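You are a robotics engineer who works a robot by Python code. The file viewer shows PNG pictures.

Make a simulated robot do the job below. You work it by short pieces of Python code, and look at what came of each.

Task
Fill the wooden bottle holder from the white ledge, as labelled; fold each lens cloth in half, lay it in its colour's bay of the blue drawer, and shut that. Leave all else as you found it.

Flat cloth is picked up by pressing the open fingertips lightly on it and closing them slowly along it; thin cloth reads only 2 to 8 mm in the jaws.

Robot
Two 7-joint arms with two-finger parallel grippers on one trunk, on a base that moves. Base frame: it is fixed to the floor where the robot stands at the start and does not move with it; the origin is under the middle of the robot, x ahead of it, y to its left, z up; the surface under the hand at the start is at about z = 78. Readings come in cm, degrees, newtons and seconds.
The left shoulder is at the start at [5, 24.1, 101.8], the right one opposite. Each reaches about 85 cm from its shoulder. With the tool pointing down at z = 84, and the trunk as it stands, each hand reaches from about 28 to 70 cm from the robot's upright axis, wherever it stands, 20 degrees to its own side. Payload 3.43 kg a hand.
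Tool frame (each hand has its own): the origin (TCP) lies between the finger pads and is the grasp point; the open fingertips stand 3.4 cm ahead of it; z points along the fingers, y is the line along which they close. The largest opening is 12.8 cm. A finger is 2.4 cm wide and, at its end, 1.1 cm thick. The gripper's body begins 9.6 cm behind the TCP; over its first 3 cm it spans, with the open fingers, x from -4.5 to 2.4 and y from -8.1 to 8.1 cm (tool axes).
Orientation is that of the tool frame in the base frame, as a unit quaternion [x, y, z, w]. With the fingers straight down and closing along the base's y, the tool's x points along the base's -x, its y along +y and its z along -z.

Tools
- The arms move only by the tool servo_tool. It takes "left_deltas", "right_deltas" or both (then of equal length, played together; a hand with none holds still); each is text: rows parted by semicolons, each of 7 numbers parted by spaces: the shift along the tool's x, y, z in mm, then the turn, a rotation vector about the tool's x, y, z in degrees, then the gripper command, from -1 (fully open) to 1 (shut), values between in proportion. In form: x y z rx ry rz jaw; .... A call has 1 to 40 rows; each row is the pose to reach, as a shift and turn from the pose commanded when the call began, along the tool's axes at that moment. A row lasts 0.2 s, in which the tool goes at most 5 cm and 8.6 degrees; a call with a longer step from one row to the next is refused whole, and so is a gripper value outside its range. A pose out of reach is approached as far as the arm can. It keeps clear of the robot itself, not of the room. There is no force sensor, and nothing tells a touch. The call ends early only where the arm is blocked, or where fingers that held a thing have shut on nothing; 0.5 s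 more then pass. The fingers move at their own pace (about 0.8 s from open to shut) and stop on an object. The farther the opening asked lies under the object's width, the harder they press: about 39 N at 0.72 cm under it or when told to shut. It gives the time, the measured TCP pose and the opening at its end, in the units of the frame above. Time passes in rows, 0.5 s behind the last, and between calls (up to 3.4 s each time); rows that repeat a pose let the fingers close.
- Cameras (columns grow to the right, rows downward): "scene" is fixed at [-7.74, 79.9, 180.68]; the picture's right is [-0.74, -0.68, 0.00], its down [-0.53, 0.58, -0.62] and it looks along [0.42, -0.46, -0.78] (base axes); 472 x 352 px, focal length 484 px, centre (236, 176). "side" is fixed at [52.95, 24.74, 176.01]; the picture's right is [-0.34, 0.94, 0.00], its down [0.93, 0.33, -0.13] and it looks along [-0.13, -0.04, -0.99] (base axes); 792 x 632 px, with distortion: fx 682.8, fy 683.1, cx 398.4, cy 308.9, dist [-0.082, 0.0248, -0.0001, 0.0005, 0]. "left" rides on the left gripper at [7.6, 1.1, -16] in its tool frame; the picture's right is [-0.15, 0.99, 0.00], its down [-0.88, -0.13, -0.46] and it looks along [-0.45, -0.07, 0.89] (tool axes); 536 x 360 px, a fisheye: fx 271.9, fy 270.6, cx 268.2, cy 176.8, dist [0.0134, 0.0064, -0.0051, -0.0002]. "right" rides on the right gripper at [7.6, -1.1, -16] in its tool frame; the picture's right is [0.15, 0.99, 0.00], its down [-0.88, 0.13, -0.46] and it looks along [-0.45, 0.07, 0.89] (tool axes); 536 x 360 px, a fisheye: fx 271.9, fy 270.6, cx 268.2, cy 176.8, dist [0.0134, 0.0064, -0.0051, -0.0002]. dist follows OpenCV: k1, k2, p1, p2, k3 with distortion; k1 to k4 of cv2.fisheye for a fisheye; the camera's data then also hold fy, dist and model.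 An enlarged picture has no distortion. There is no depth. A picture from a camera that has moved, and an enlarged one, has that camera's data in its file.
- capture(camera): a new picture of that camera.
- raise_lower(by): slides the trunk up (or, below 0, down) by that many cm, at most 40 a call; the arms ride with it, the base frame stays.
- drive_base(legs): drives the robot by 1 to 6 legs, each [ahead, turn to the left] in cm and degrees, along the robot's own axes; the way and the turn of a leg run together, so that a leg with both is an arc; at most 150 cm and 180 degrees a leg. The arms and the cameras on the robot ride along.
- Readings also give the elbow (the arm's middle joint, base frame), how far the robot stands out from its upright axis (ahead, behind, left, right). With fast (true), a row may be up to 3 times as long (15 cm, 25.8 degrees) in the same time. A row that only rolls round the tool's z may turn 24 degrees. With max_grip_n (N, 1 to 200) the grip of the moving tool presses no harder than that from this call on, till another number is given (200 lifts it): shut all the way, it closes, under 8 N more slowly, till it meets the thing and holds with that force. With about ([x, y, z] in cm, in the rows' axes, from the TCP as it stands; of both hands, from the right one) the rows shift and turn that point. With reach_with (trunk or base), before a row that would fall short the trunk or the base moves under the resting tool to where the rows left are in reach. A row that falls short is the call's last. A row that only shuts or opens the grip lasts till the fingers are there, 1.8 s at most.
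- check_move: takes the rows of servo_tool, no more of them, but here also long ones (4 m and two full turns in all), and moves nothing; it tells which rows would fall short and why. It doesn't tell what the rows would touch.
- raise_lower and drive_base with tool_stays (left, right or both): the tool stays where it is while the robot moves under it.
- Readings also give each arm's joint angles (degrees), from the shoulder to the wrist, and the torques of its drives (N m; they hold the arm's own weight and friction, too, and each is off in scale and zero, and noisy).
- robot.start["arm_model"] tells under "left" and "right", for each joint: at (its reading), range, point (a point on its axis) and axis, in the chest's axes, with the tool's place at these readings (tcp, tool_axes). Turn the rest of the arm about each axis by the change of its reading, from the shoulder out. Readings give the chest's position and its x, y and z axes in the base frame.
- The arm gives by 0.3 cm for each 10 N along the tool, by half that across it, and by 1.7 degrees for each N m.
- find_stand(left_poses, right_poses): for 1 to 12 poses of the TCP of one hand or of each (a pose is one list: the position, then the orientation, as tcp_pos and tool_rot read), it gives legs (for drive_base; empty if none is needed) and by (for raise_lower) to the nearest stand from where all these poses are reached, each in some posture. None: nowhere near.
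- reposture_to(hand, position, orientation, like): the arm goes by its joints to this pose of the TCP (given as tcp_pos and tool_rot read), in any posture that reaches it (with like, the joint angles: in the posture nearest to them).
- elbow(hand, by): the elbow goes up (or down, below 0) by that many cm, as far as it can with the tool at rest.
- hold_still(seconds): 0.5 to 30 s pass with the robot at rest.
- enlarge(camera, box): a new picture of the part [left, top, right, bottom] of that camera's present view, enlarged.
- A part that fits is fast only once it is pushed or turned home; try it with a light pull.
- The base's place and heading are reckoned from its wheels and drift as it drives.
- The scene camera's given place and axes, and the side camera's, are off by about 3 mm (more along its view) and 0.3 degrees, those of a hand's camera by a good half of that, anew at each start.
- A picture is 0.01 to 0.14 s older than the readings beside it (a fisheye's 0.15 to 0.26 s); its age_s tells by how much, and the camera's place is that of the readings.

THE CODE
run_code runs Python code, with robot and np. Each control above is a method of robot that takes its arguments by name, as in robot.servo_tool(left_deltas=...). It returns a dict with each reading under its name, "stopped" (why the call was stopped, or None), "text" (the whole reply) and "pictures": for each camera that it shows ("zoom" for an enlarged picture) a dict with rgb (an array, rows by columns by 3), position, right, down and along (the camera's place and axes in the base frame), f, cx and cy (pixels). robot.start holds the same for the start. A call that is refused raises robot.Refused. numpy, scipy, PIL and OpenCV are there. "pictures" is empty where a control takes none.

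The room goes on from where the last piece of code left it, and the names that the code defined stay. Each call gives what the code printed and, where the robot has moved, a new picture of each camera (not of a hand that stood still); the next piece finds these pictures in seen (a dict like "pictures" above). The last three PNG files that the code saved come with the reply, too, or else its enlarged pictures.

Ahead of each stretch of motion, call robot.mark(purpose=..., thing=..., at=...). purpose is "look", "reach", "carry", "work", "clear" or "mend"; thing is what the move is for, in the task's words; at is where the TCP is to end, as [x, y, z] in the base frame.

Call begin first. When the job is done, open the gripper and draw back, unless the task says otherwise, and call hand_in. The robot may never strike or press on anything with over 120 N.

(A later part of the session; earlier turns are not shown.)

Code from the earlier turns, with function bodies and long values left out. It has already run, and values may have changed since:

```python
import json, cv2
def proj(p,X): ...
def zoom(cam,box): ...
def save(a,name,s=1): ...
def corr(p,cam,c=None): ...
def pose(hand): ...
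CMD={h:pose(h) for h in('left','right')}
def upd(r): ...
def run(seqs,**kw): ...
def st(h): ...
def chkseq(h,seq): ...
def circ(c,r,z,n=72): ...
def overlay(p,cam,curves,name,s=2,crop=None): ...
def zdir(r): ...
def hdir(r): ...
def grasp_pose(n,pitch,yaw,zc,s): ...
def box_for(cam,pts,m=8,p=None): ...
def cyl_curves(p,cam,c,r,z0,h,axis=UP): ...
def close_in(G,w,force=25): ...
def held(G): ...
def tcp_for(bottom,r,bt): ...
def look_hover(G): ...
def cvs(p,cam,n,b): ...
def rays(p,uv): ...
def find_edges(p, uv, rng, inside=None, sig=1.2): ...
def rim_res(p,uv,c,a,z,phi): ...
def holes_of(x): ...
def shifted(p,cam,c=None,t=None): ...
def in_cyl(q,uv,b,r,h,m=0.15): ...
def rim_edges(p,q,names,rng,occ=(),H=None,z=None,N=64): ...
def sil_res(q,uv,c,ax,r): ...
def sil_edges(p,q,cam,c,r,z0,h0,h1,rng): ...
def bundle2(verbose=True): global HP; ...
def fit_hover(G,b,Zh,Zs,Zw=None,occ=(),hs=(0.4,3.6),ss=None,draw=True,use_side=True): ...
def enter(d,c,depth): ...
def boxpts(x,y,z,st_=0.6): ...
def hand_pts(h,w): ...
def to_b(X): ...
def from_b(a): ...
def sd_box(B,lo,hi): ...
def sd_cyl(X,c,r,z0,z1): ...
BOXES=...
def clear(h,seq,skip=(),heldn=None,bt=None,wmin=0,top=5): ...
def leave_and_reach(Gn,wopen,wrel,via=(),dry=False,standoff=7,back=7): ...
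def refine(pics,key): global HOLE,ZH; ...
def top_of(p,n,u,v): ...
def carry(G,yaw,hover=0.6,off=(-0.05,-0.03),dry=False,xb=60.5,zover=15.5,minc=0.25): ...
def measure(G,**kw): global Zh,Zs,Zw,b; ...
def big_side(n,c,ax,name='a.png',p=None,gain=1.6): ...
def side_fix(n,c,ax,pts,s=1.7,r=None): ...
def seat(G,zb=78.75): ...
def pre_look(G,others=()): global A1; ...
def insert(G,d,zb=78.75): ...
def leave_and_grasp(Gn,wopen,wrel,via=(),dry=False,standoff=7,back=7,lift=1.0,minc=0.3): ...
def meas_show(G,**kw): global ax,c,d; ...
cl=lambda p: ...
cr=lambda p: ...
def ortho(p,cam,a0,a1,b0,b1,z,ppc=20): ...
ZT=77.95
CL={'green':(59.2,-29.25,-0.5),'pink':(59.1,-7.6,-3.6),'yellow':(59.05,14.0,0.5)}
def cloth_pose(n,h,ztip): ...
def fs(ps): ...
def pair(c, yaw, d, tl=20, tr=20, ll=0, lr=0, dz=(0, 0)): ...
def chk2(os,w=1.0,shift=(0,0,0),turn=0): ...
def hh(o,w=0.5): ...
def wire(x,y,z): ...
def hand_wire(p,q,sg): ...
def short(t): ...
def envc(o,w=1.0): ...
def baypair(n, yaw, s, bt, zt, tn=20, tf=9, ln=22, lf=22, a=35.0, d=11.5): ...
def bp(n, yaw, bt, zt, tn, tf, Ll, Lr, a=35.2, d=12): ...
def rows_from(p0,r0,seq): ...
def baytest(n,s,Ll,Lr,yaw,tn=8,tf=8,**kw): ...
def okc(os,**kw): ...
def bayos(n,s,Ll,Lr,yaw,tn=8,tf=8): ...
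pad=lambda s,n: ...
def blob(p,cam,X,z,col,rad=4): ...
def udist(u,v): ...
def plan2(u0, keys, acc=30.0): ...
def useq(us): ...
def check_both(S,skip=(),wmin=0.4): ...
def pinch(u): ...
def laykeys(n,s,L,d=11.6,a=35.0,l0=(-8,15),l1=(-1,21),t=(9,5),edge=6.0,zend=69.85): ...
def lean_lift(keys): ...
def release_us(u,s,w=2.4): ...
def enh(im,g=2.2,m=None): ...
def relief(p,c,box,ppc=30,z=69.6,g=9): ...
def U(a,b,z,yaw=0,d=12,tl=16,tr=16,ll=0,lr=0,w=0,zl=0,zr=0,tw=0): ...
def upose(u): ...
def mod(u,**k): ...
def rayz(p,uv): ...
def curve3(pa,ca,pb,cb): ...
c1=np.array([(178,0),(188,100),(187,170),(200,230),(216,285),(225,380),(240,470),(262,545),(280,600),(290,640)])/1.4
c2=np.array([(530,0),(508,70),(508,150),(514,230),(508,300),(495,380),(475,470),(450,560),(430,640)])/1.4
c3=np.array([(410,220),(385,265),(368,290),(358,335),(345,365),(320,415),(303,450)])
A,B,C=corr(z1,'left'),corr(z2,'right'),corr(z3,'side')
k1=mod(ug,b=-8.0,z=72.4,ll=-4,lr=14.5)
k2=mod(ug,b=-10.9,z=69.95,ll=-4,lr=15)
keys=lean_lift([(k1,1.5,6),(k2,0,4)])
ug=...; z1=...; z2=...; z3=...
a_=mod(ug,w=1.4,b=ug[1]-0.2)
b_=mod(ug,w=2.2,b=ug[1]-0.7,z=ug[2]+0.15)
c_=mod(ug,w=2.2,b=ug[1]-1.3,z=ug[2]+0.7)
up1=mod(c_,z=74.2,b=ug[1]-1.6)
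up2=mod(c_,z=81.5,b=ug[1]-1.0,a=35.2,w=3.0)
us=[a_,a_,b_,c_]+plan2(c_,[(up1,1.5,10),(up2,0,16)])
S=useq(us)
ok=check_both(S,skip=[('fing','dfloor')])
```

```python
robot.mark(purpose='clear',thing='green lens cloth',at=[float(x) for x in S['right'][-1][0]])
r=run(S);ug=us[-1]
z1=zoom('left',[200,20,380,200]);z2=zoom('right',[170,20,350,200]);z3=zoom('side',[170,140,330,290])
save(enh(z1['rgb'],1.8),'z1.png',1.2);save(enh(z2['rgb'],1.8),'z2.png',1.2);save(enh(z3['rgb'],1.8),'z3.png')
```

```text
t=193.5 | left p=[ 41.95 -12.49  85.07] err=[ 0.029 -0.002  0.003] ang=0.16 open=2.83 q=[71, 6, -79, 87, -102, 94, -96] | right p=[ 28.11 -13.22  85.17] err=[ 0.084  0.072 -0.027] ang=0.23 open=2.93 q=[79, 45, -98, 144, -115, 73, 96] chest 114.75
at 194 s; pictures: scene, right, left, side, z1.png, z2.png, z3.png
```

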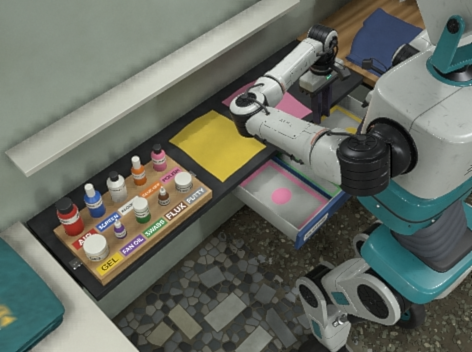

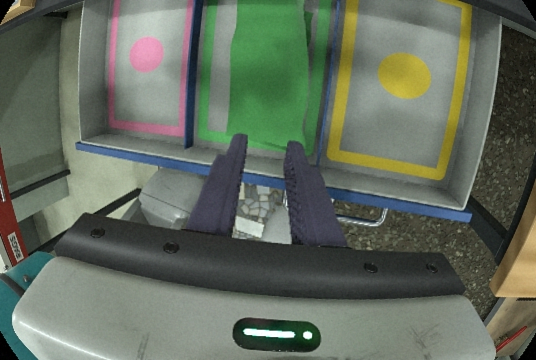

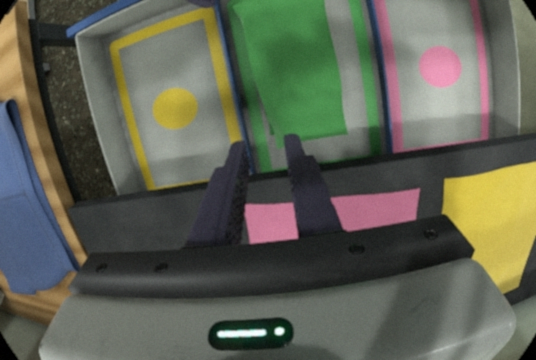

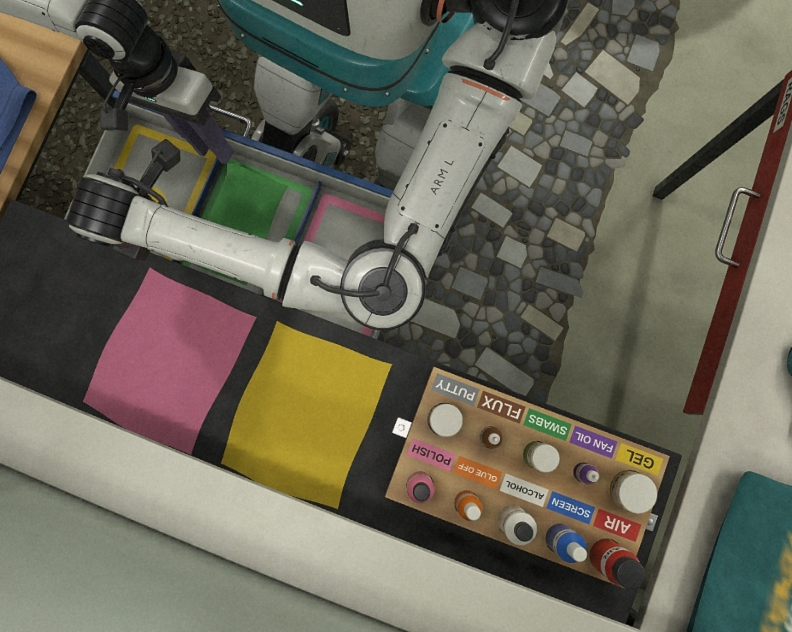

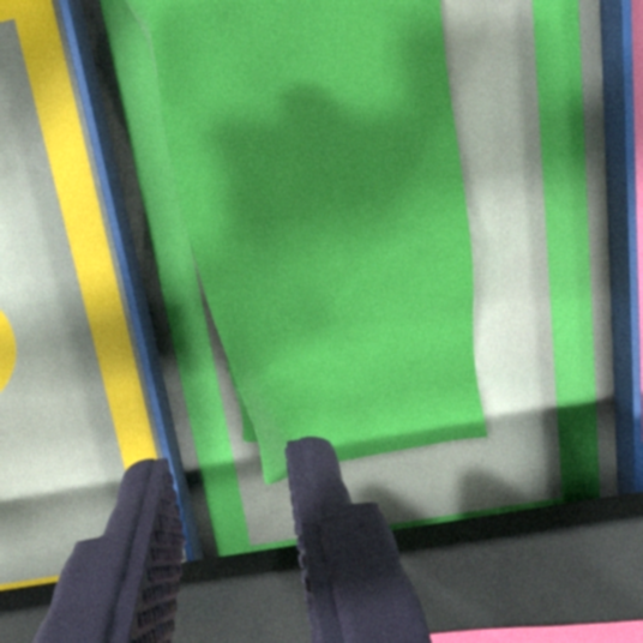

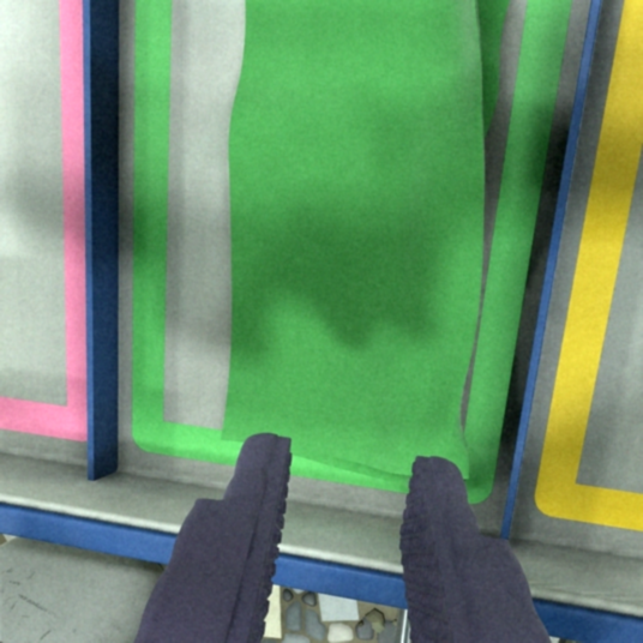

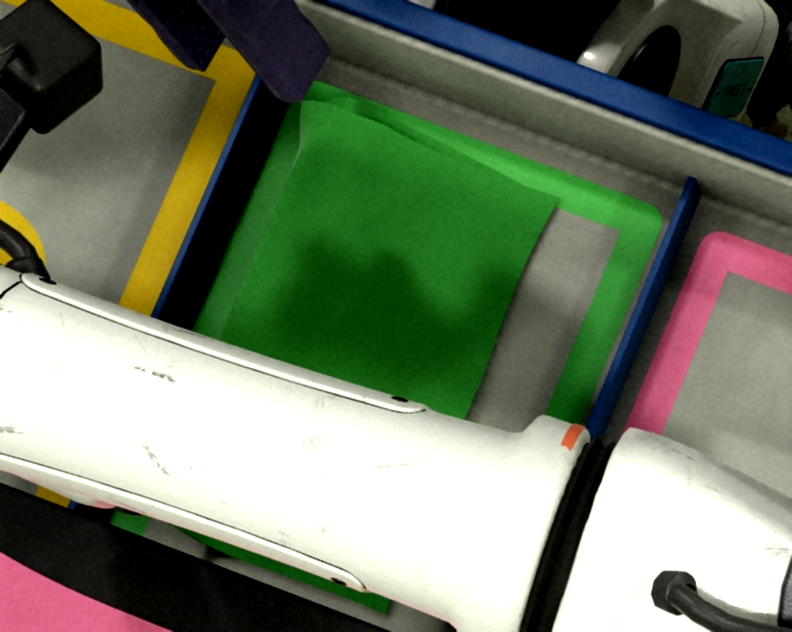

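```python
zl=zoom('left',[190,0,390,170]);zr=zoom('right',[180,0,350,170]);zs=zoom('side',[170,140,330,300])
Pl=seen['left'];Pr=seen['right']
ims=[enh(ortho(p,c,23,47,-17,3,69.5,24),1.8) for p,c in((zl,'left'),(zr,'right'),(zs,'side'))]
save(np.hstack(ims),'o.png')
z1=zoom('left',[240,90,320,170]);z2=zoom('right',[270,0,340,70])
save(np.hstack([cv2.resize(enh(z1['rgb'],2.2),(600,600)),cv2.resize(enh(z2['rgb'],2.2),(600,600))]),'z1.png')
```

```text
at 194 s; pictures: o.png, z1.png
```

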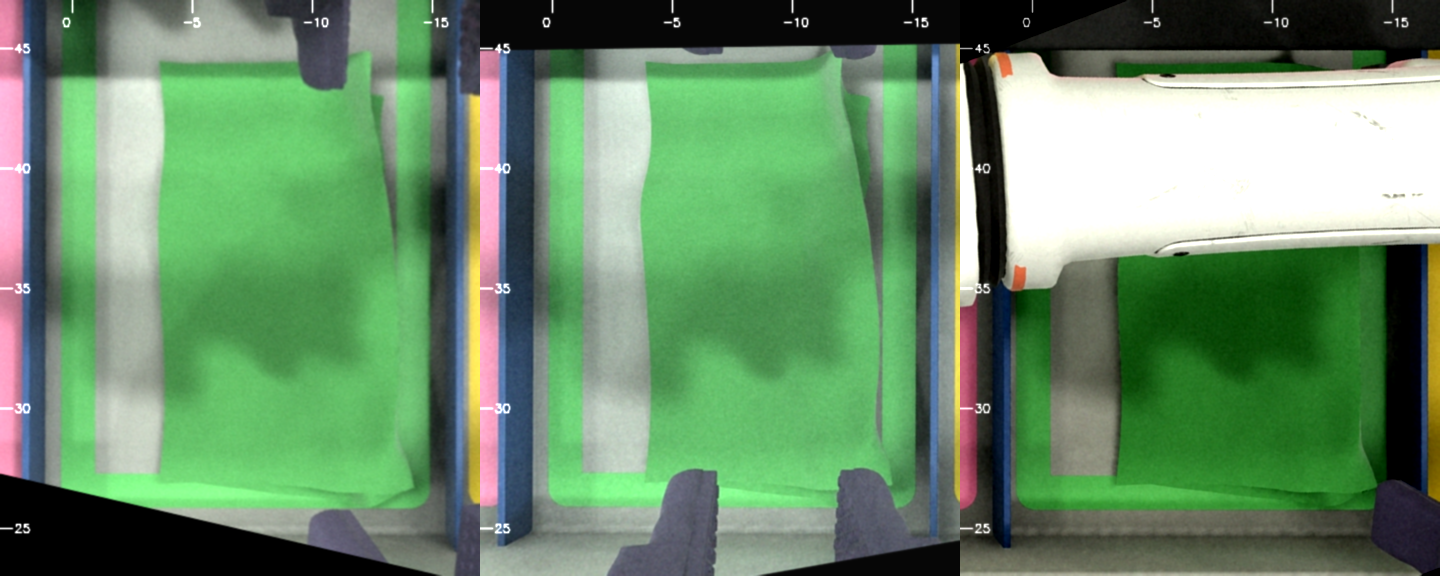

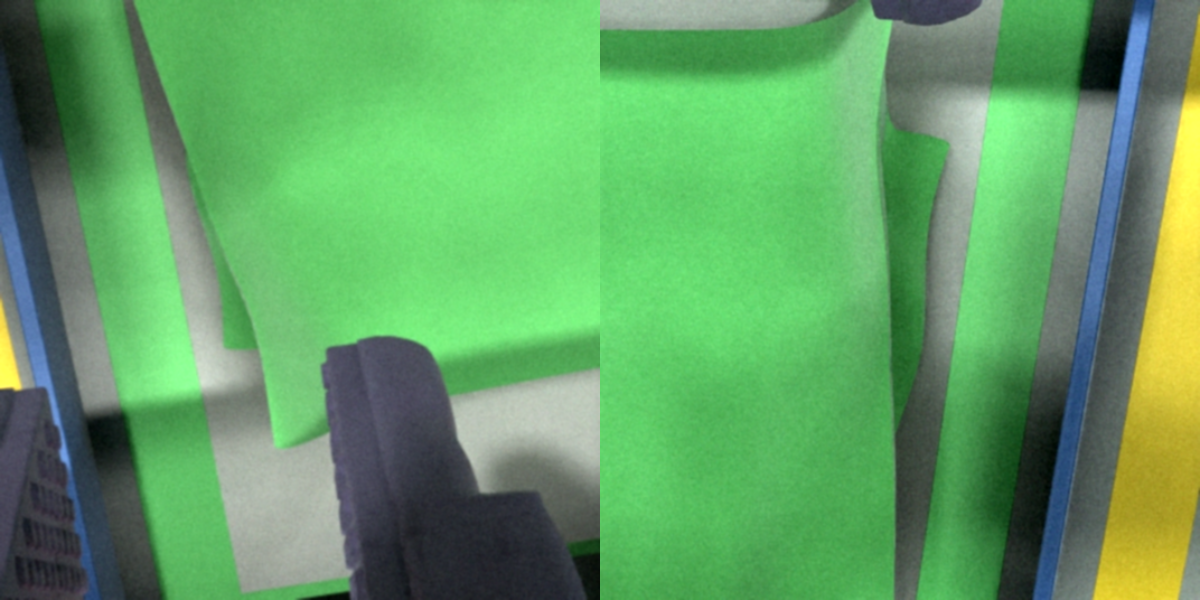

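```python
print(CL)
print(BOXES)
def reach_u(u,via=None):
    us=plan2(ug,[(v,3,30) for v in (via or [])]+[(u,0,30)]);S=useq(us);n=len(us)
    ix=range(n) if n<=40 else [int(i) for i in np.linspace(0,n-1,40)]
    t=robot.check_move(**{h+'_deltas':rows_from(*CMD[h],[s[i] for i in ix]) for h,s in S.items()})['text']
    o=upose(u);return t[:200],hh(o,u[9])
via=[U(42,-10,85,-65,13,10,9,-6,12,3.5,0,0,-5),U(52,-8,84,-12,12.6,10,9,-2,3,4,0,0,-9)]
for tl,tr,tw in[(8,7,-9),(9,8,-9),(9,8,-7),(9,8,-11),(12,10,-6),(16,16,0)]:
    print(tl,tr,tw,reach_u(U(59.1,-7.6,77.98,-3.6,12.6,tl,tr,0,0,4,0,0,tw),via))
```

```text
{'green': (59.2, -29.25, -0.5), 'pink': (59.1, -7.6, -3.6), 'yellow': (59.05, 14.0, 0.5)}
{'wall': ((74.8, -200, 0), (90, 200, 250)), 'ledge': ((66.55, -33, 100.0), (75, 63.5, 101.7)), 'bench': ((45.5, -40.2, 75.4), (75, 65.5, 77.9)), 'holder': ((46.4, 28.5, 77.9), (65.5, 63.7, 80.78)), 'wtable': ((-10, 67.5, 60), (75, 130, 79.5)), 'teal': ((44, 74, 78), (75, 110, 84)), 'rtable': ((10, -120, 60), (75, -41, 80)), 'dfront': ((22.85, -33.9, 68.9), (25.1, 20.3, 75.5)), 'dfloor': ((25, -33, 68.5), (50, 19, 69.2)), 'dR': ((25, -33.2, 69), (50, -32.5, 75.2)), 'dL': ((25, 18.3, 69), (50, 19.1, 75.2)), 'div1': ((25, -16.0, 69), (50, -15.3, 72.3)), 'div2': ((25, 1.1, 69), (50, 1.9, 72.3))}
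8 7 -9 ('every row is in reach', (0.4, 'cam', 'cam'))
9 8 -9 ('every row is in reach', (0.4, 'cam', 'cam'))
9 8 -7 ('every row is in reach', (0.1, 'cam', 'cam'))
9 8 -11 ('every row is in reach', (0.1, 'cam', 'cam'))
12 10 -6 ('every row is in reach', (0.4, 'cam', 'cam'))
16 16 0 ('every row is in reach', (3.8, 'cam', 'cam'))
at 194 s; pictures: scene, side
```

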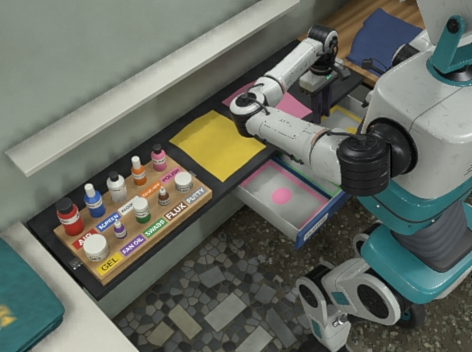

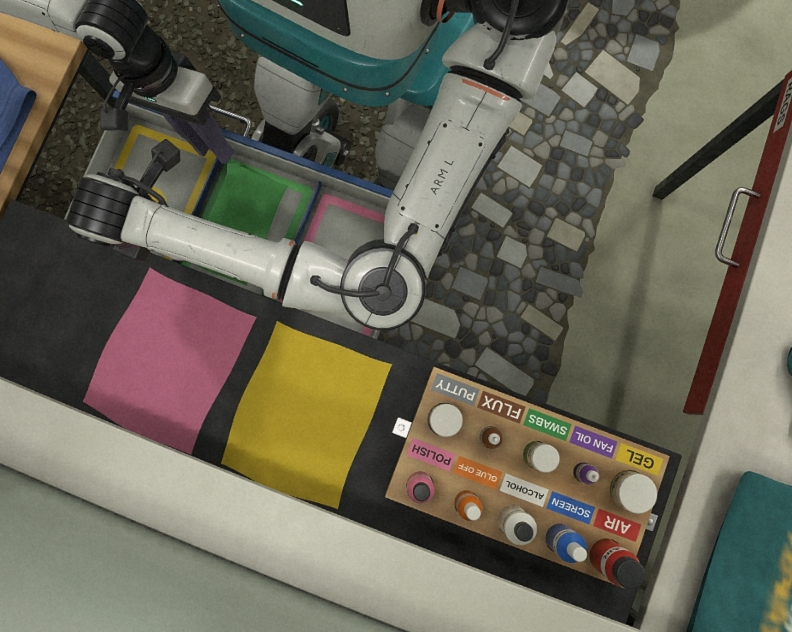

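```python
for d in (12,13,14):
    print(d,[(t,hh(upose(U(59,-7,78,0,d,t,t,0,0,4)),4)[0]) for t in (8,9,10,11,12,13,14)])
def rch(keys,u0=None):
    us=plan2(ug if u0 is None else u0,[(v,1,40) for v in keys[:-1]]+[(keys[-1],0,40)]);S=useq(us);n=len(us)
    ix=range(n) if n<=40 else [int(i) for i in np.linspace(0,n-1,40)]
    return robot.check_move(**{h+'_deltas':rows_from(*CMD[h],[s[i] for i in ix]) for h,s in S.items()})['text']
import time
t0=time.time()
for tl,tr in[(12,12),(14,10),(16,8),(12,8)]:
  for ll,lr in[(-3,22),(4,22),(0,12),(8,27),(10,18)]:
    ks=[U(35.2,14,81,-90,12.6,tl,tr,ll,lr),U(35.2,13,76,-90,12.6,tl,tr,ll,lr),U(35.2,6.5,70,-90,12.6,tl,tr,ll,lr)]
    print(tl,tr,ll,lr,rch(ks)[:150].replace('\n',' '))
print(time.time()-t0)
```

```text
12 [(8, 0.0), (9, 0.0), (10, 0.0), (11, 0.1), (12, 0.4), (13, 1.1), (14, 1.8)]
13 [(8, 0.0), (9, 0.1), (10, 0.0), (11, 0.7), (12, 1.4), (13, 2.1), (14, 2.8)]
14 [(8, 0.0), (9, 0.3), (10, 1.0), (11, 1.7), (12, 2.4), (13, 3.1), (14, 3.8)]
12 12 -3 22 every row is in reach
12 12 4 22 every row is in reach
12 12 0 12 every row is in reach
12 12 8 27 every row is in reach
12 12 10 18 every row is in reach
14 10 -3 22 every row is in reach
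14 10 4 22 every row is in reach
14 10 0 12 every row is in reach
14 10 8 27 every row is in reach
14 10 10 18 every row is in reach
16 8 -3 22 every row is in reach
16 8 4 22 every row is in reach
16 8 0 12 every row is in reach
16 8 8 27 every row is in reach
16 8 10 18 every row is in reach
12 8 -3 22 every row is in reach
12 8 4 22 every row is in reach
12 8 0 12 every row is in reach
12 8 8 27 every row is in reach
12 8 10 18 every row is in reach
7.29902982711792
at 194 s; pictures: scene, side
```

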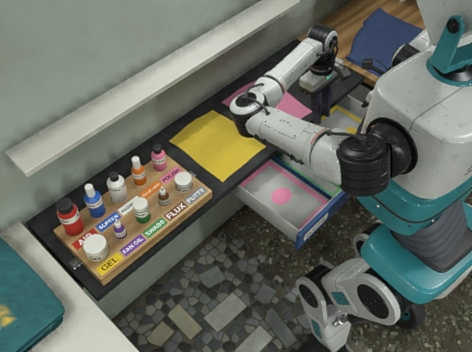

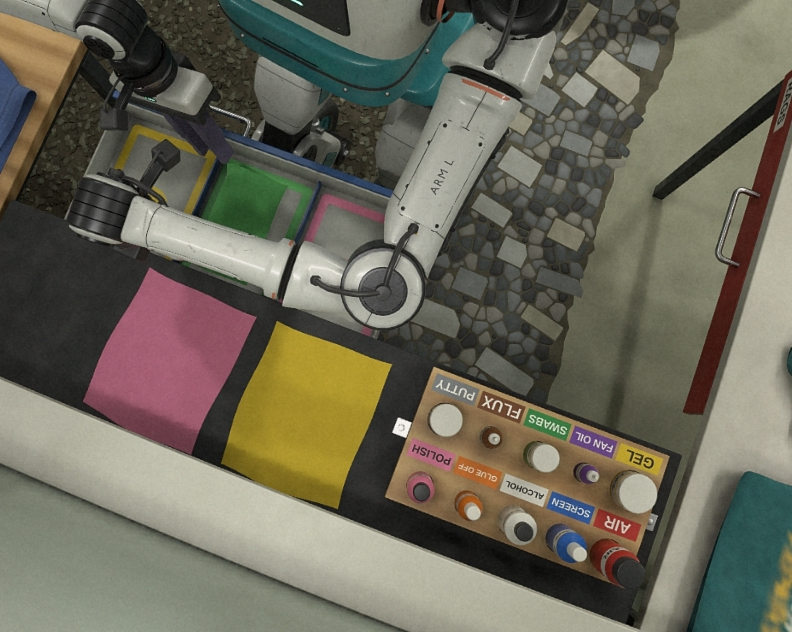

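```python
def clr_u(u,skip=(('fing','dfloor'),),w=0.4):
    o=upose(u);res={}
    for h in o:
        for pn,v in hand_pts(h,max(w,u[9])).items():
            B=to_b(o[h][1].apply(v)+o[h][0])
            for k,(lo,hi) in BOXES.items():
                if (pn,k) in skip: continue
                res[(h[0],pn,k)]=round(float(sd_box(B,lo,hi).min()),2)
    return sorted(res.items(),key=lambda a:a[1])[:3],hh(o,max(w,u[9]))[0]
for d in (12,13):
  for tl,tr in[(12,12),(10,14),(8,16),(14,10),(6,20)]:
    for a in (35.2,35.8):
        print(d,tl,tr,a,clr_u(U(a,7,70,-90,d,tl,tr,2,14)))
```

```text
12 12 12 35.2 ([(('l', 'fing', 'bench'), 1.14), (('r', 'fing', 'dfront'), 1.33), (('r', 'fing', 'div2'), 2.57)], 1.1)
12 12 12 35.8 ([(('l', 'fing', 'bench'), 0.58), (('r', 'fing', 'dfront'), 1.91), (('r', 'fing', 'div2'), 2.57)], 1.1)
12 10 14 35.2 ([(('r', 'fing', 'dfront'), 1.11), (('l', 'fing', 'bench'), 1.43), (('r', 'fing', 'div2'), 2.57)], 1.2)
12 10 14 35.8 ([(('l', 'fing', 'bench'), 0.86), (('r', 'fing', 'dfront'), 1.68), (('r', 'fing', 'div2'), 2.57)], 1.2)
12 8 16 35.2 ([(('r', 'fing', 'dfront'), 0.88), (('l', 'fing', 'bench'), 1.73), (('r', 'fing', 'div2'), 2.57)], 1.3)
12 8 16 35.8 ([(('l', 'fing', 'bench'), 1.13), (('r', 'fing', 'dfront'), 1.44), (('r', 'fing', 'div2'), 2.57)], 1.3)
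12 14 10 35.2 ([(('l', 'fing', 'bench'), 0.85), (('r', 'fing', 'dfront'), 1.55), (('r', 'fing', 'div2'), 2.57)], 1.1)
12 14 10 35.8 ([(('l', 'fing', 'bench'), 0.3), (('r', 'fing', 'dfront'), 2.15), (('r', 'fing', 'div2'), 2.57)], 1.1)
12 6 20 35.2 ([(('r', 'fing', 'dfront'), 0.41), (('l', 'fing', 'bench'), 2.01), (('r', 'fing', 'div2'), 2.57)], 1.8)
12 6 20 35.8 ([(('r', 'fing', 'dfront'), 0.98), (('l', 'fing', 'bench'), 1.41), (('r', 'fing', 'div2'), 2.57)], 1.8)
13 12 12 35.2 ([(('l', 'fing', 'bench'), 0.66), (('r', 'fing', 'dfront'), 0.83), (('r', 'fing', 'div2'), 2.57)], 1.7)
13 12 12 35.8 ([(('l', 'fing', 'bench'), 0.09), (('r', 'fing', 'dfront'), 1.43), (('r', 'fing', 'div2'), 2.57)], 1.7)
13 10 14 35.2 ([(('r', 'fing', 'dfront'), 0.62), (('l', 'fing', 'bench'), 0.96), (('r', 'fing', 'div2'), 2.57)], 1.9)
13 10 14 35.8 ([(('l', 'fing', 'bench'), 0.36), (('r', 'fing', 'dfront'), 1.2), (('r', 'fing', 'div2'), 2.57)], 1.9)
13 8 16 35.2 ([(('r', 'fing', 'dfront'), 0.41), (('l', 'fing', 'bench'), 1.23), (('r', 'fing', 'div2'), 2.57)], 1.9)
13 8 16 35.8 ([(('l', 'fing', 'bench'), 0.63), (('r', 'fing', 'dfront'), 0.97), (('r', 'fing', 'div2'), 2.57)], 1.9)
13 14 10 35.2 ([(('l', 'fing', 'bench'), 0.38), (('r', 'fing', 'dfront'), 1.06), (('r', 'fing', 'div2'), 2.57)], 1.7)
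13 14 10 35.8 ([(('l', 'fing', 'bench'), -0.18), (('r', 'fing', 'dfront'), 1.65), (('r', 'fing', 'div2'), 2.57)], 1.7)
13 6 20 35.2 ([(('r', 'fing', 'dfront'), 0.0), (('l', 'fing', 'bench'), 1.51), (('r', 'fing', 'div2'), 2.57)], 2.6)
13 6 20 35.8 ([(('r', 'fing', 'dfront'), 0.5), (('l', 'fing', 'bench'), 0.91), (('r', 'fing', 'div2'), 2.57)], 2.6)
at 194 s; pictures: none, as the robot has not moved
```

```python
via=[U(42,-10,85,-65,12.8,11,11,-5,10,3.5,0,0,-2),U(52,-8,84,-12,12.2,14,15,0,2,4)]
pin=U(59.1,-7.6,77.98,-3.6,12.2,14,15.5,0,0,4)
pre=via+[pin,U(52,-7,88,-12,12.2,14,15),U(39,-4,86,-70,12.3,12.5,14)]
for ll,lr in[(0,0),(-5,0),(-10,0),(-10,-8),(-5,5),(-10,8),(0,8),(-15,-15)]:
    ks=pre+[U(35.3,-1,79.6,-90,12.3,11.5,13,ll*.5,lr*.5),U(35.3,7,75.5,-90,12.3,11.5,13,ll,lr),U(35.3,14.5,70,-90,12.3,11.5,13,ll,lr)]
    print(ll,lr,rch(ks)[:330].replace('\n',' '),clr_u(ks[-1]))
```

```text
0 0 right hand would fall short: row 22, 23, 24, 25 (row 22: the arm would meet the robot's body; short by 2.9 cm and 0.0 degrees; no clear posture reaches the last pose from here; it does with the tool turned by [15.0, 0.0, 3.0] degrees about the base axes; with reach_with the robot looks for a place from which the rows are in reac ([(('l', 'fing', 'bench'), 1.0), (('r', 'fing', 'dfront'), 1.31), (('l', 'fing', 'dL'), 1.9)], 0.9)
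-5 0 right hand would fall short: row 22, 23, 24, 25 (row 22: the arm would meet the robot's body; short by 2.9 cm and 0.0 degrees; no clear posture reaches the last pose from here; it does with the tool turned by [15.0, 0.0, 3.0] degrees about the base axes; with reach_with the robot looks for a place from which the rows are in reac ([(('l', 'fing', 'bench'), 0.94), (('r', 'fing', 'dfront'), 1.31), (('l', 'fing', 'dL'), 1.45)], 0.9)
-10 0 right hand would fall short: row 22, 23, 24, 25 (row 22: the arm would meet the robot's body; short by 2.9 cm and 0.0 degrees; no clear posture reaches the last pose from here; it does with the tool turned by [15.0, 0.0, 3.0] degrees about the base axes; with reach_with the robot looks for a place from which the rows are in reac ([(('l', 'fing', 'bench'), 0.9), (('l', 'fing', 'dL'), 0.97), (('r', 'fing', 'dfront'), 1.31)], 1.0)
-10 -8 right hand would fall short: row 20, 21, 22, 23, 24, 25 (row 20: the arm would meet the robot's body; short by 0.7 cm and 0.0 degrees; no clear posture reaches the last pose from here; it does with the tool turned by [15.0, 0.0, 3.0] degrees about the base axes; with reach_with the robot looks for a place from which the rows are ([(('l', 'fing', 'bench'), 0.9), (('l', 'fing', 'dL'), 0.97), (('r', 'fing', 'dL'), 1.17)], 0.9)
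-5 5 every row is in reach ([(('l', 'fing', 'bench'), 0.94), (('r', 'fing', 'dfront'), 1.27), (('l', 'fing', 'dL'), 1.45)], 1.0)
-10 8 every row is in reach ([(('l', 'fing', 'bench'), 0.9), (('l', 'fing', 'dL'), 0.97), (('r', 'fing', 'dfront'), 1.24)], 3.3)
0 8 every row is in reach ([(('l', 'fing', 'bench'), 1.0), (('r', 'fing', 'dfront'), 1.24), (('l', 'fing', 'dL'), 1.9)], 1.0)
-15 -15 right hand would fall short: row 20, 21, 22, 23, 24, 25 (row 20: the arm would meet the robot's body; short by 3.1 cm and 2.0 degrees; no clear posture reaches the last pose from here; it does with the tool turned by [29.0, 1.0, 7.0] degrees about the base axes; with reach_with the robot looks for a place from which the rows are ([(('l', 'fing', 'dL'), 0.47), (('r', 'fing', 'dL'), 0.48), (('l', 'fing', 'bench'), 0.84)], 0.9)
at 194 s; pictures: scene, side
```

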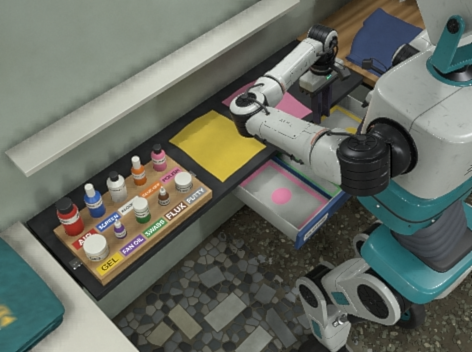

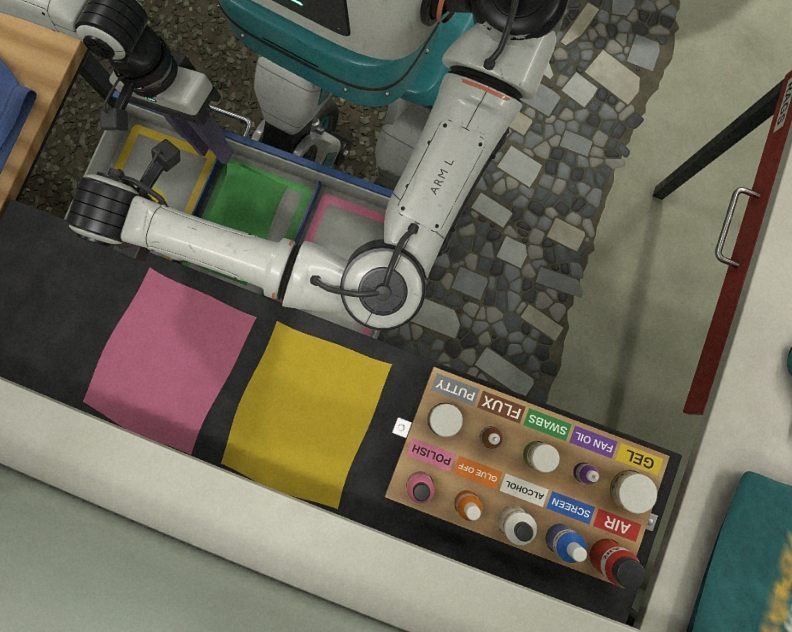

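```python
pin=U(59.1,-7.6,77.98,-3.6,12.2,14,15.5,0,0,4)
keys=[(U(42,-10,84.5,-62,12.8,12,12,-5,10,3.6,0,0,-1.5),6,26),(U(56,-7.8,83,-10,12.2,14,15.5,0,1,4),3,22),(mod(pin,z=79.6),0,12)]
us=plan2(ug,keys);S=useq(us)
if check_both(S,skip=[('fing','dfloor')]):
    robot.mark(purpose='reach',thing='pink lens cloth',at=[float(x) for x in upose(pin)['right'][0]])
    r=run(S,max_grip_n=18);ug=us[-1]
    P={c:robot.capture(camera=c)['pictures'][c] for c in ['left','right','side','scene']}
    save(np.hstack([ortho(P[c],c,44,74,-21,6,ZT,18) for c in('left','right','side')]),'o.png')
```

```text
17 every row is in reach
clearance [(('body', 'ledge'), (1.08, 14)), (('fing', 'bench'), (1.63, 16)), (('cam', 'ledge'), (6.42, 16))]
clearance [(('fing', 'bench'), (1.62, 16)), (('body', 'ledge'), (2.24, 15)), (('fing', 'dfront'), (6.13, 0))]
hand-hand (1.8, 'cam', 'cam', 7)
t=197.3 | left p=[59.57 -1.82 83.11] err=[ 0.059  0.006 -0.007] ang=0.29 open=3.91 q=[67, 22, -68, 72, -106, 85, -39] | right p=[ 58.43 -15.64  83.13] err=[0.059 0.071 0.013] ang=0.36 open=3.91 q=[81, 17, -91, 62, -83, 73, -53] chest 114.69
at 197 s; pictures: scene, right, left, side, o.png
```

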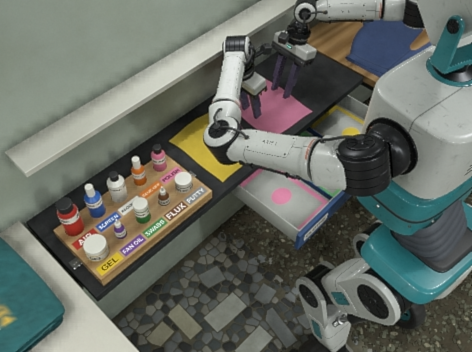

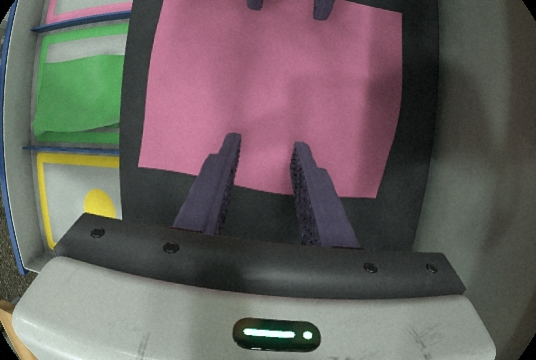

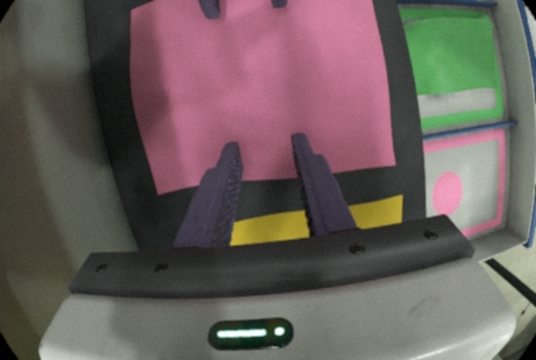

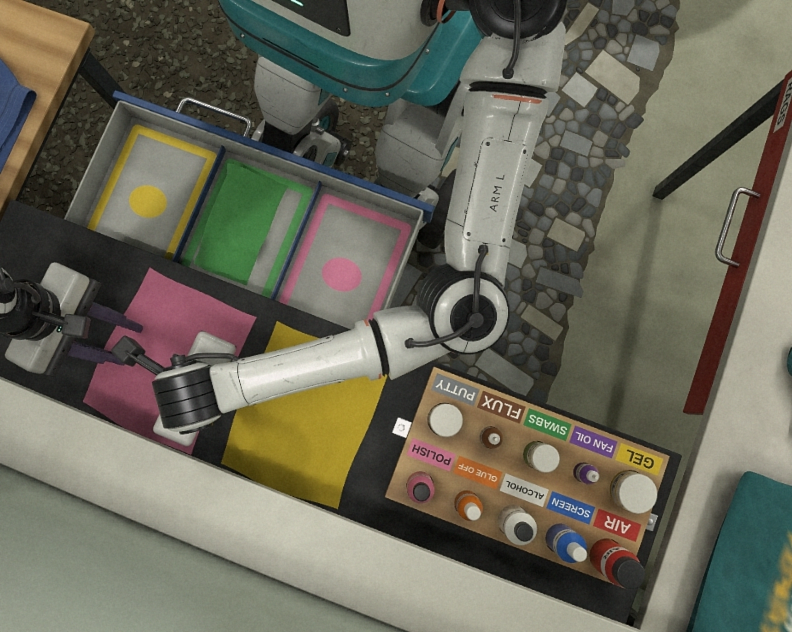

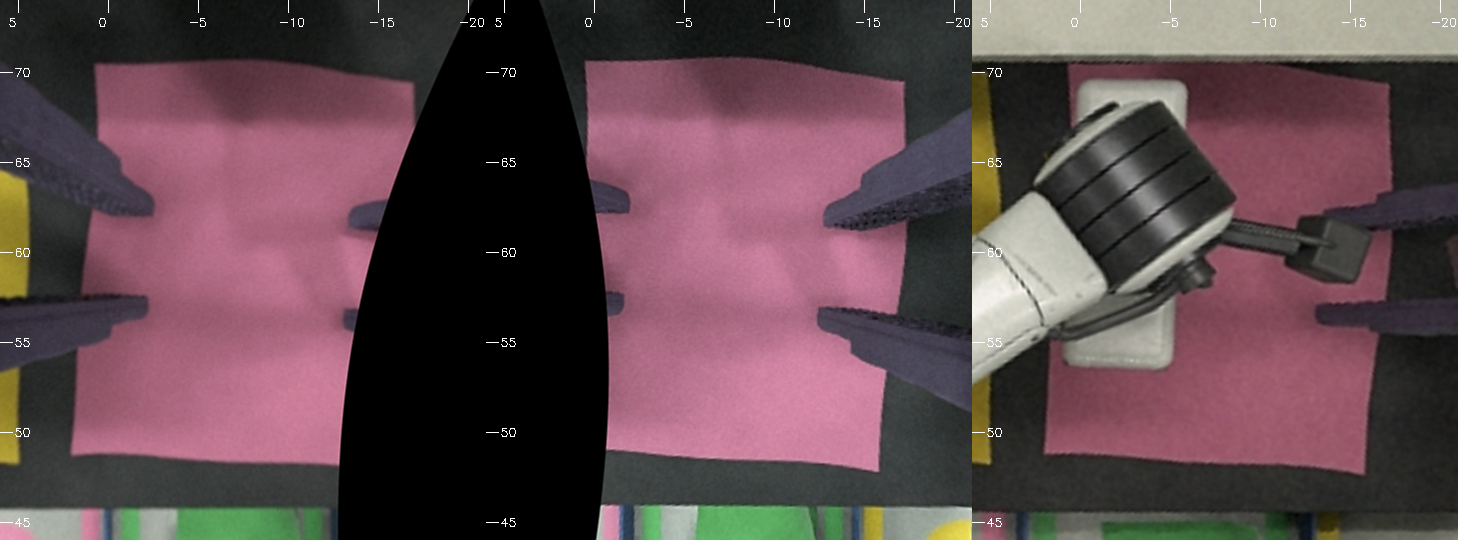

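```python
zg=zoom('side',[175,150,325,300]);save(enh(ortho(zg,'side',23,47,-17,3,69.5,30),3.0,70),'g.png')
us=plan2(ug,[(pin,0,4)]);S=useq(us)
r=run(S,max_grip_n=18);ug=us[-1]
robot.mark(purpose='work',thing='pink lens cloth',at=[float(x) for x in upose(pin)['right'][0]])
e=[pose(h)[0][2]-CMD[h][0][2] for h in('left','right')];print(e)
if min(e)>0.08:
    r,ug=pinch(ug)
    z1=zoom('left',[150,0,390,220]);z2=zoom('right',[150,0,390,220])
    save(np.hstack([enh(z1['rgb'],1.8),enh(z2['rgb'],1.8)]),'z1.png',1.2)
```

```text
t=198.2 | left p=[59.51 -1.84 81.74] err=[-0.001 -0.014  0.243] ang=0.35 open=3.91 q=[66, 22, -68, 72, -106, 83, -40] | right p=[ 58.41 -15.64  81.74] err=[0.039 0.071 0.243] ang=0.46 open=3.91 q=[80, 17, -92, 61, -84, 72, -53] chest 114.71 
[np.float64(0.24326482462190313), np.float64(0.2431419206202321)]
t=206.0 | left p=[59.5  -1.89 81.76] err=[-0.011 -0.064  0.263] ang=0.45 open=0.19 q=[66, 22, -68, 72, -106, 83, -40] | right p=[ 58.49 -15.6   81.81] err=[0.119 0.111 0.313] ang=0.27 open=0.17 q=[80, 17, -92, 60, -84, 72, -54] chest 114.69
at 206 s; pictures: scene, right, left, side, g.png, z1.png
```

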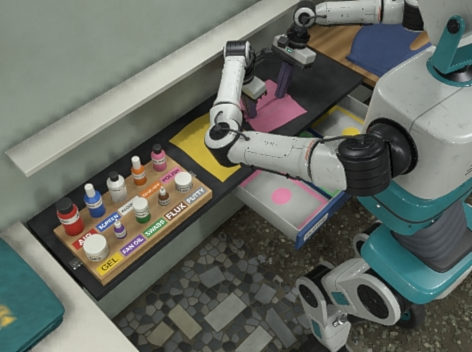

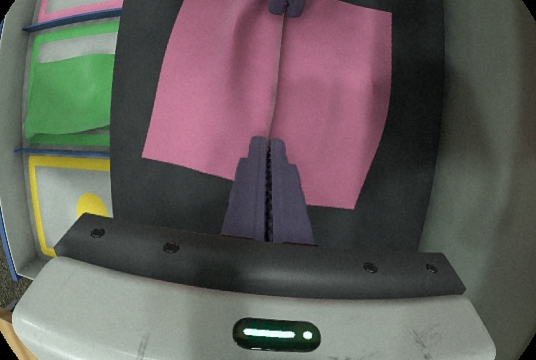

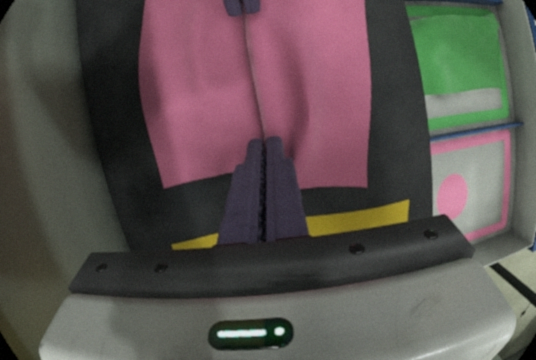

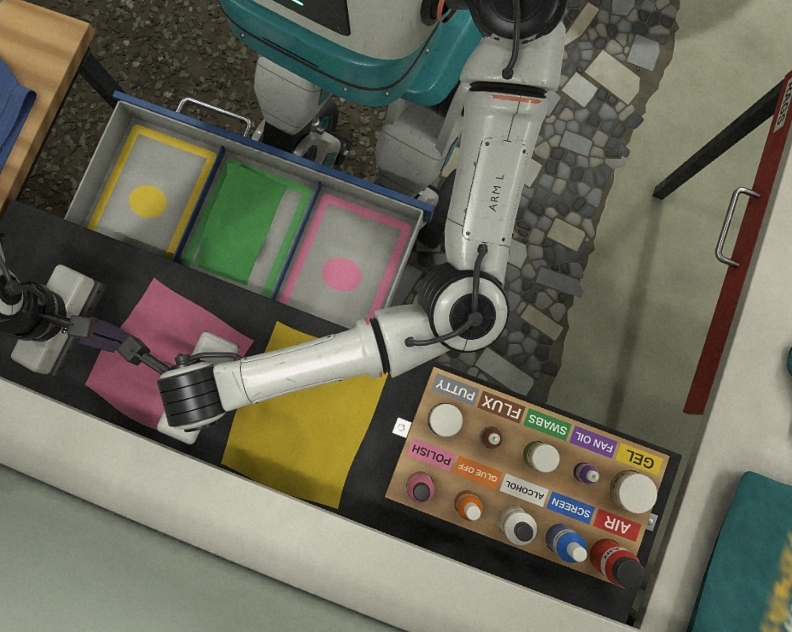

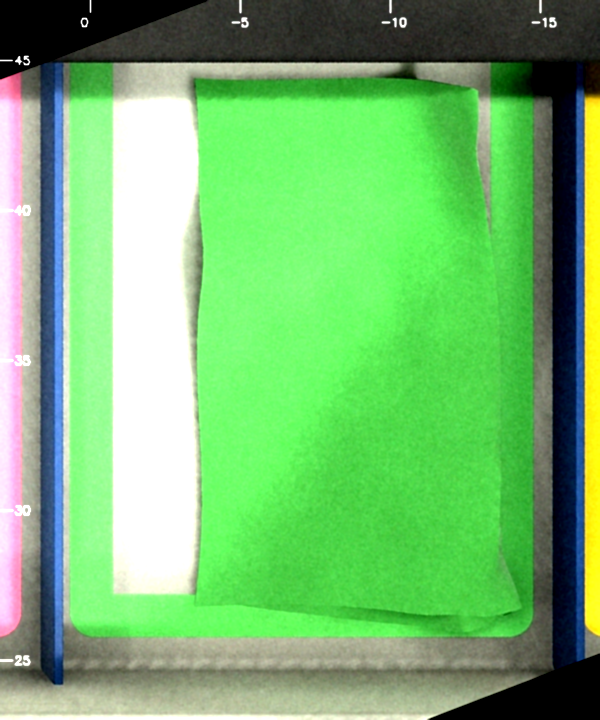

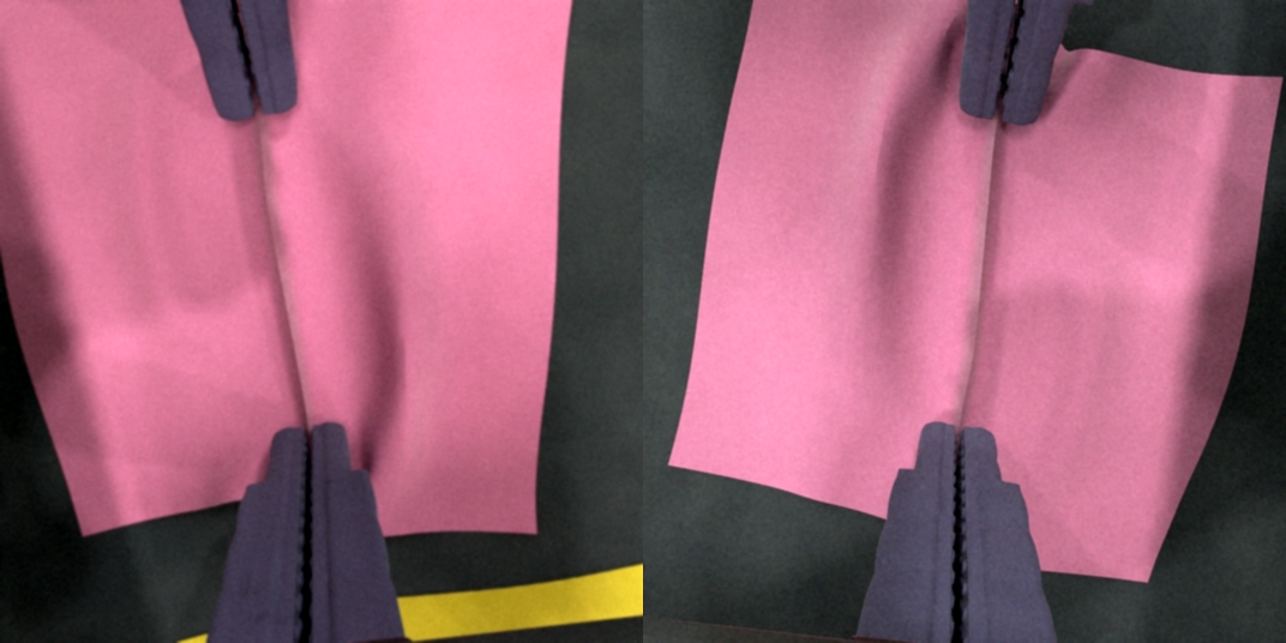

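```python
P={c:seen[c] for c in ['left','right','side']}
save(np.hstack([enh(ortho(P[c],c,44,74,-21,6,ZT,18),1.6) for c in('left','right','side')]),'o.png')
p=seen['scene'];uv=proj(corr(p,'scene'),np.array([from_b([59,-7.6,79])]))[0]
z=zoom('scene',[uv[0]-45,uv[1]-35,uv[0]+45,uv[1]+35]);save(enh(z['rgb'],1.6),'sc.png',1.6)
```

```text
at 206 s; pictures: o.png, sc.png
```

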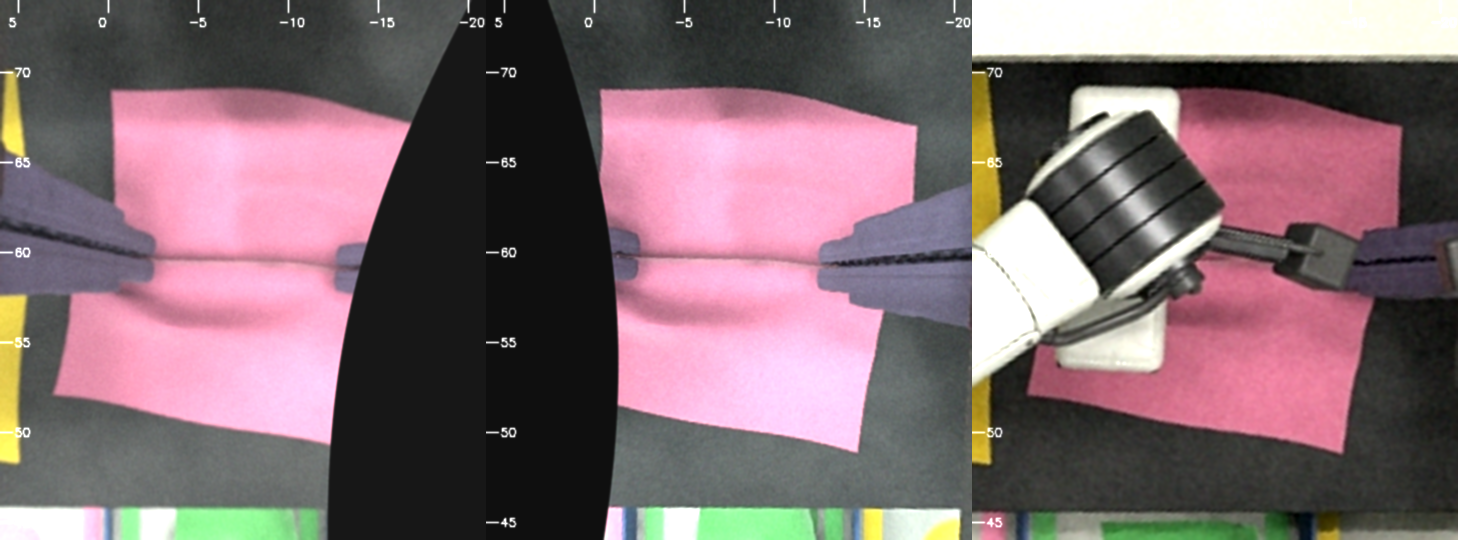

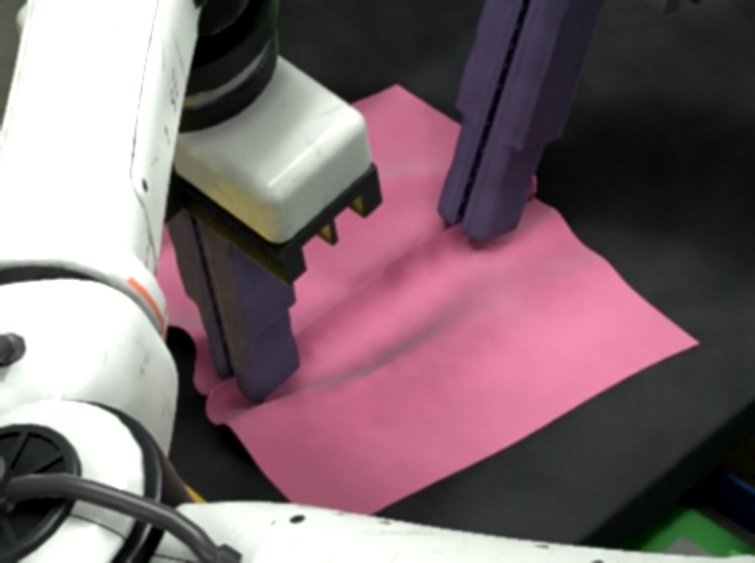

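```python
keys=[(U(58.8,-7.6,80.0,-3.6,12.35,14,15.5),1.0,7),(U(56.9,-7.5,82.8,-3.6,12.4,14,15.5),1.5,9),(U(55.8,-7.4,88.2,-5,12.4,14,15.5,-1,1),3,13),
      (U(40,-5,88.2,-68,12.5,12.7,14,-4,5),4,20),(U(35.3,-2.8,86.6,-90,12.55,11.8,13.3,-5,6),2,16),(U(35.3,-1.8,81.8,-90,12.55,11.8,13.3,-5,6),0,12)]
us=plan2(ug,keys);S=useq(us)
ok=check_both(S,skip=[('fing','bench')]);print(ok)
print(clr_u(U(35.3,13,70,-90,12.55,11.8,13.3,-8,6)))
if ok:
    robot.mark(purpose='carry',thing='pink lens cloth',at=[float(x) for x in upose(U(35.3,13,70,-90,12.55,11.8,13.3,-8,6))['right'][0]])
    r=run(S,max_grip_n=18);ug=us[-1]
    z1=zoom('left',[170,0,370,200]);z2=zoom('right',[170,0,370,200])
    save(np.hstack([enh(z1['rgb'],1.6),enh(z2['rgb'],1.6)]),'z1.png',1.2)
    p=robot.capture(camera='scene')['pictures']['scene'];uv=proj(corr(p,'scene'),np.array([from_b([35,-2,77])]))[0]
    z=zoom('scene',[uv[0]-45,uv[1]-35,uv[0]+45,uv[1]+35]);save(enh(z['rgb'],1.4),'sc.png',1.4)
    z3=zoom('side',[210,130,370,290]);save(enh(z3['rgb'],1.4),'z3.png')
```

```text
22 every row is in reach
clearance [(('body', 'ledge'), (1.15, 2)), (('cam', 'ledge'), (6.45, 0)), (('body', 'wall'), (7.84, 0))]
clearance [(('body', 'ledge'), (2.07, 2)), (('fing', 'dfront'), (6.69, 21)), (('cam', 'ledge'), (7.2, 0))]
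hand-hand (1.5, 'cam', 'cam', 18)
True
([(('l', 'fing', 'bench'), 0.76), (('r', 'fing', 'dfront'), 1.11), (('l', 'fing', 'dL'), 2.65)], 2.3)
t=210.8 | left p=[42.11 -2.26 85.26] err=[-0.124  0.056 -0.04 ] ang=0.46 open=0.19 q=[69, 25, -76, 101, -95, 95, -98] | right p=[28.4  -2.68 85.29] err=[ 0.203  0.004 -0.008] ang=0.49 open=0.19 q=[88, 7, -104, 133, -116, 83, 121] chest 114.7
at 211 s; pictures: scene, right, left, side, z1.png, sc.png, z3.png
```

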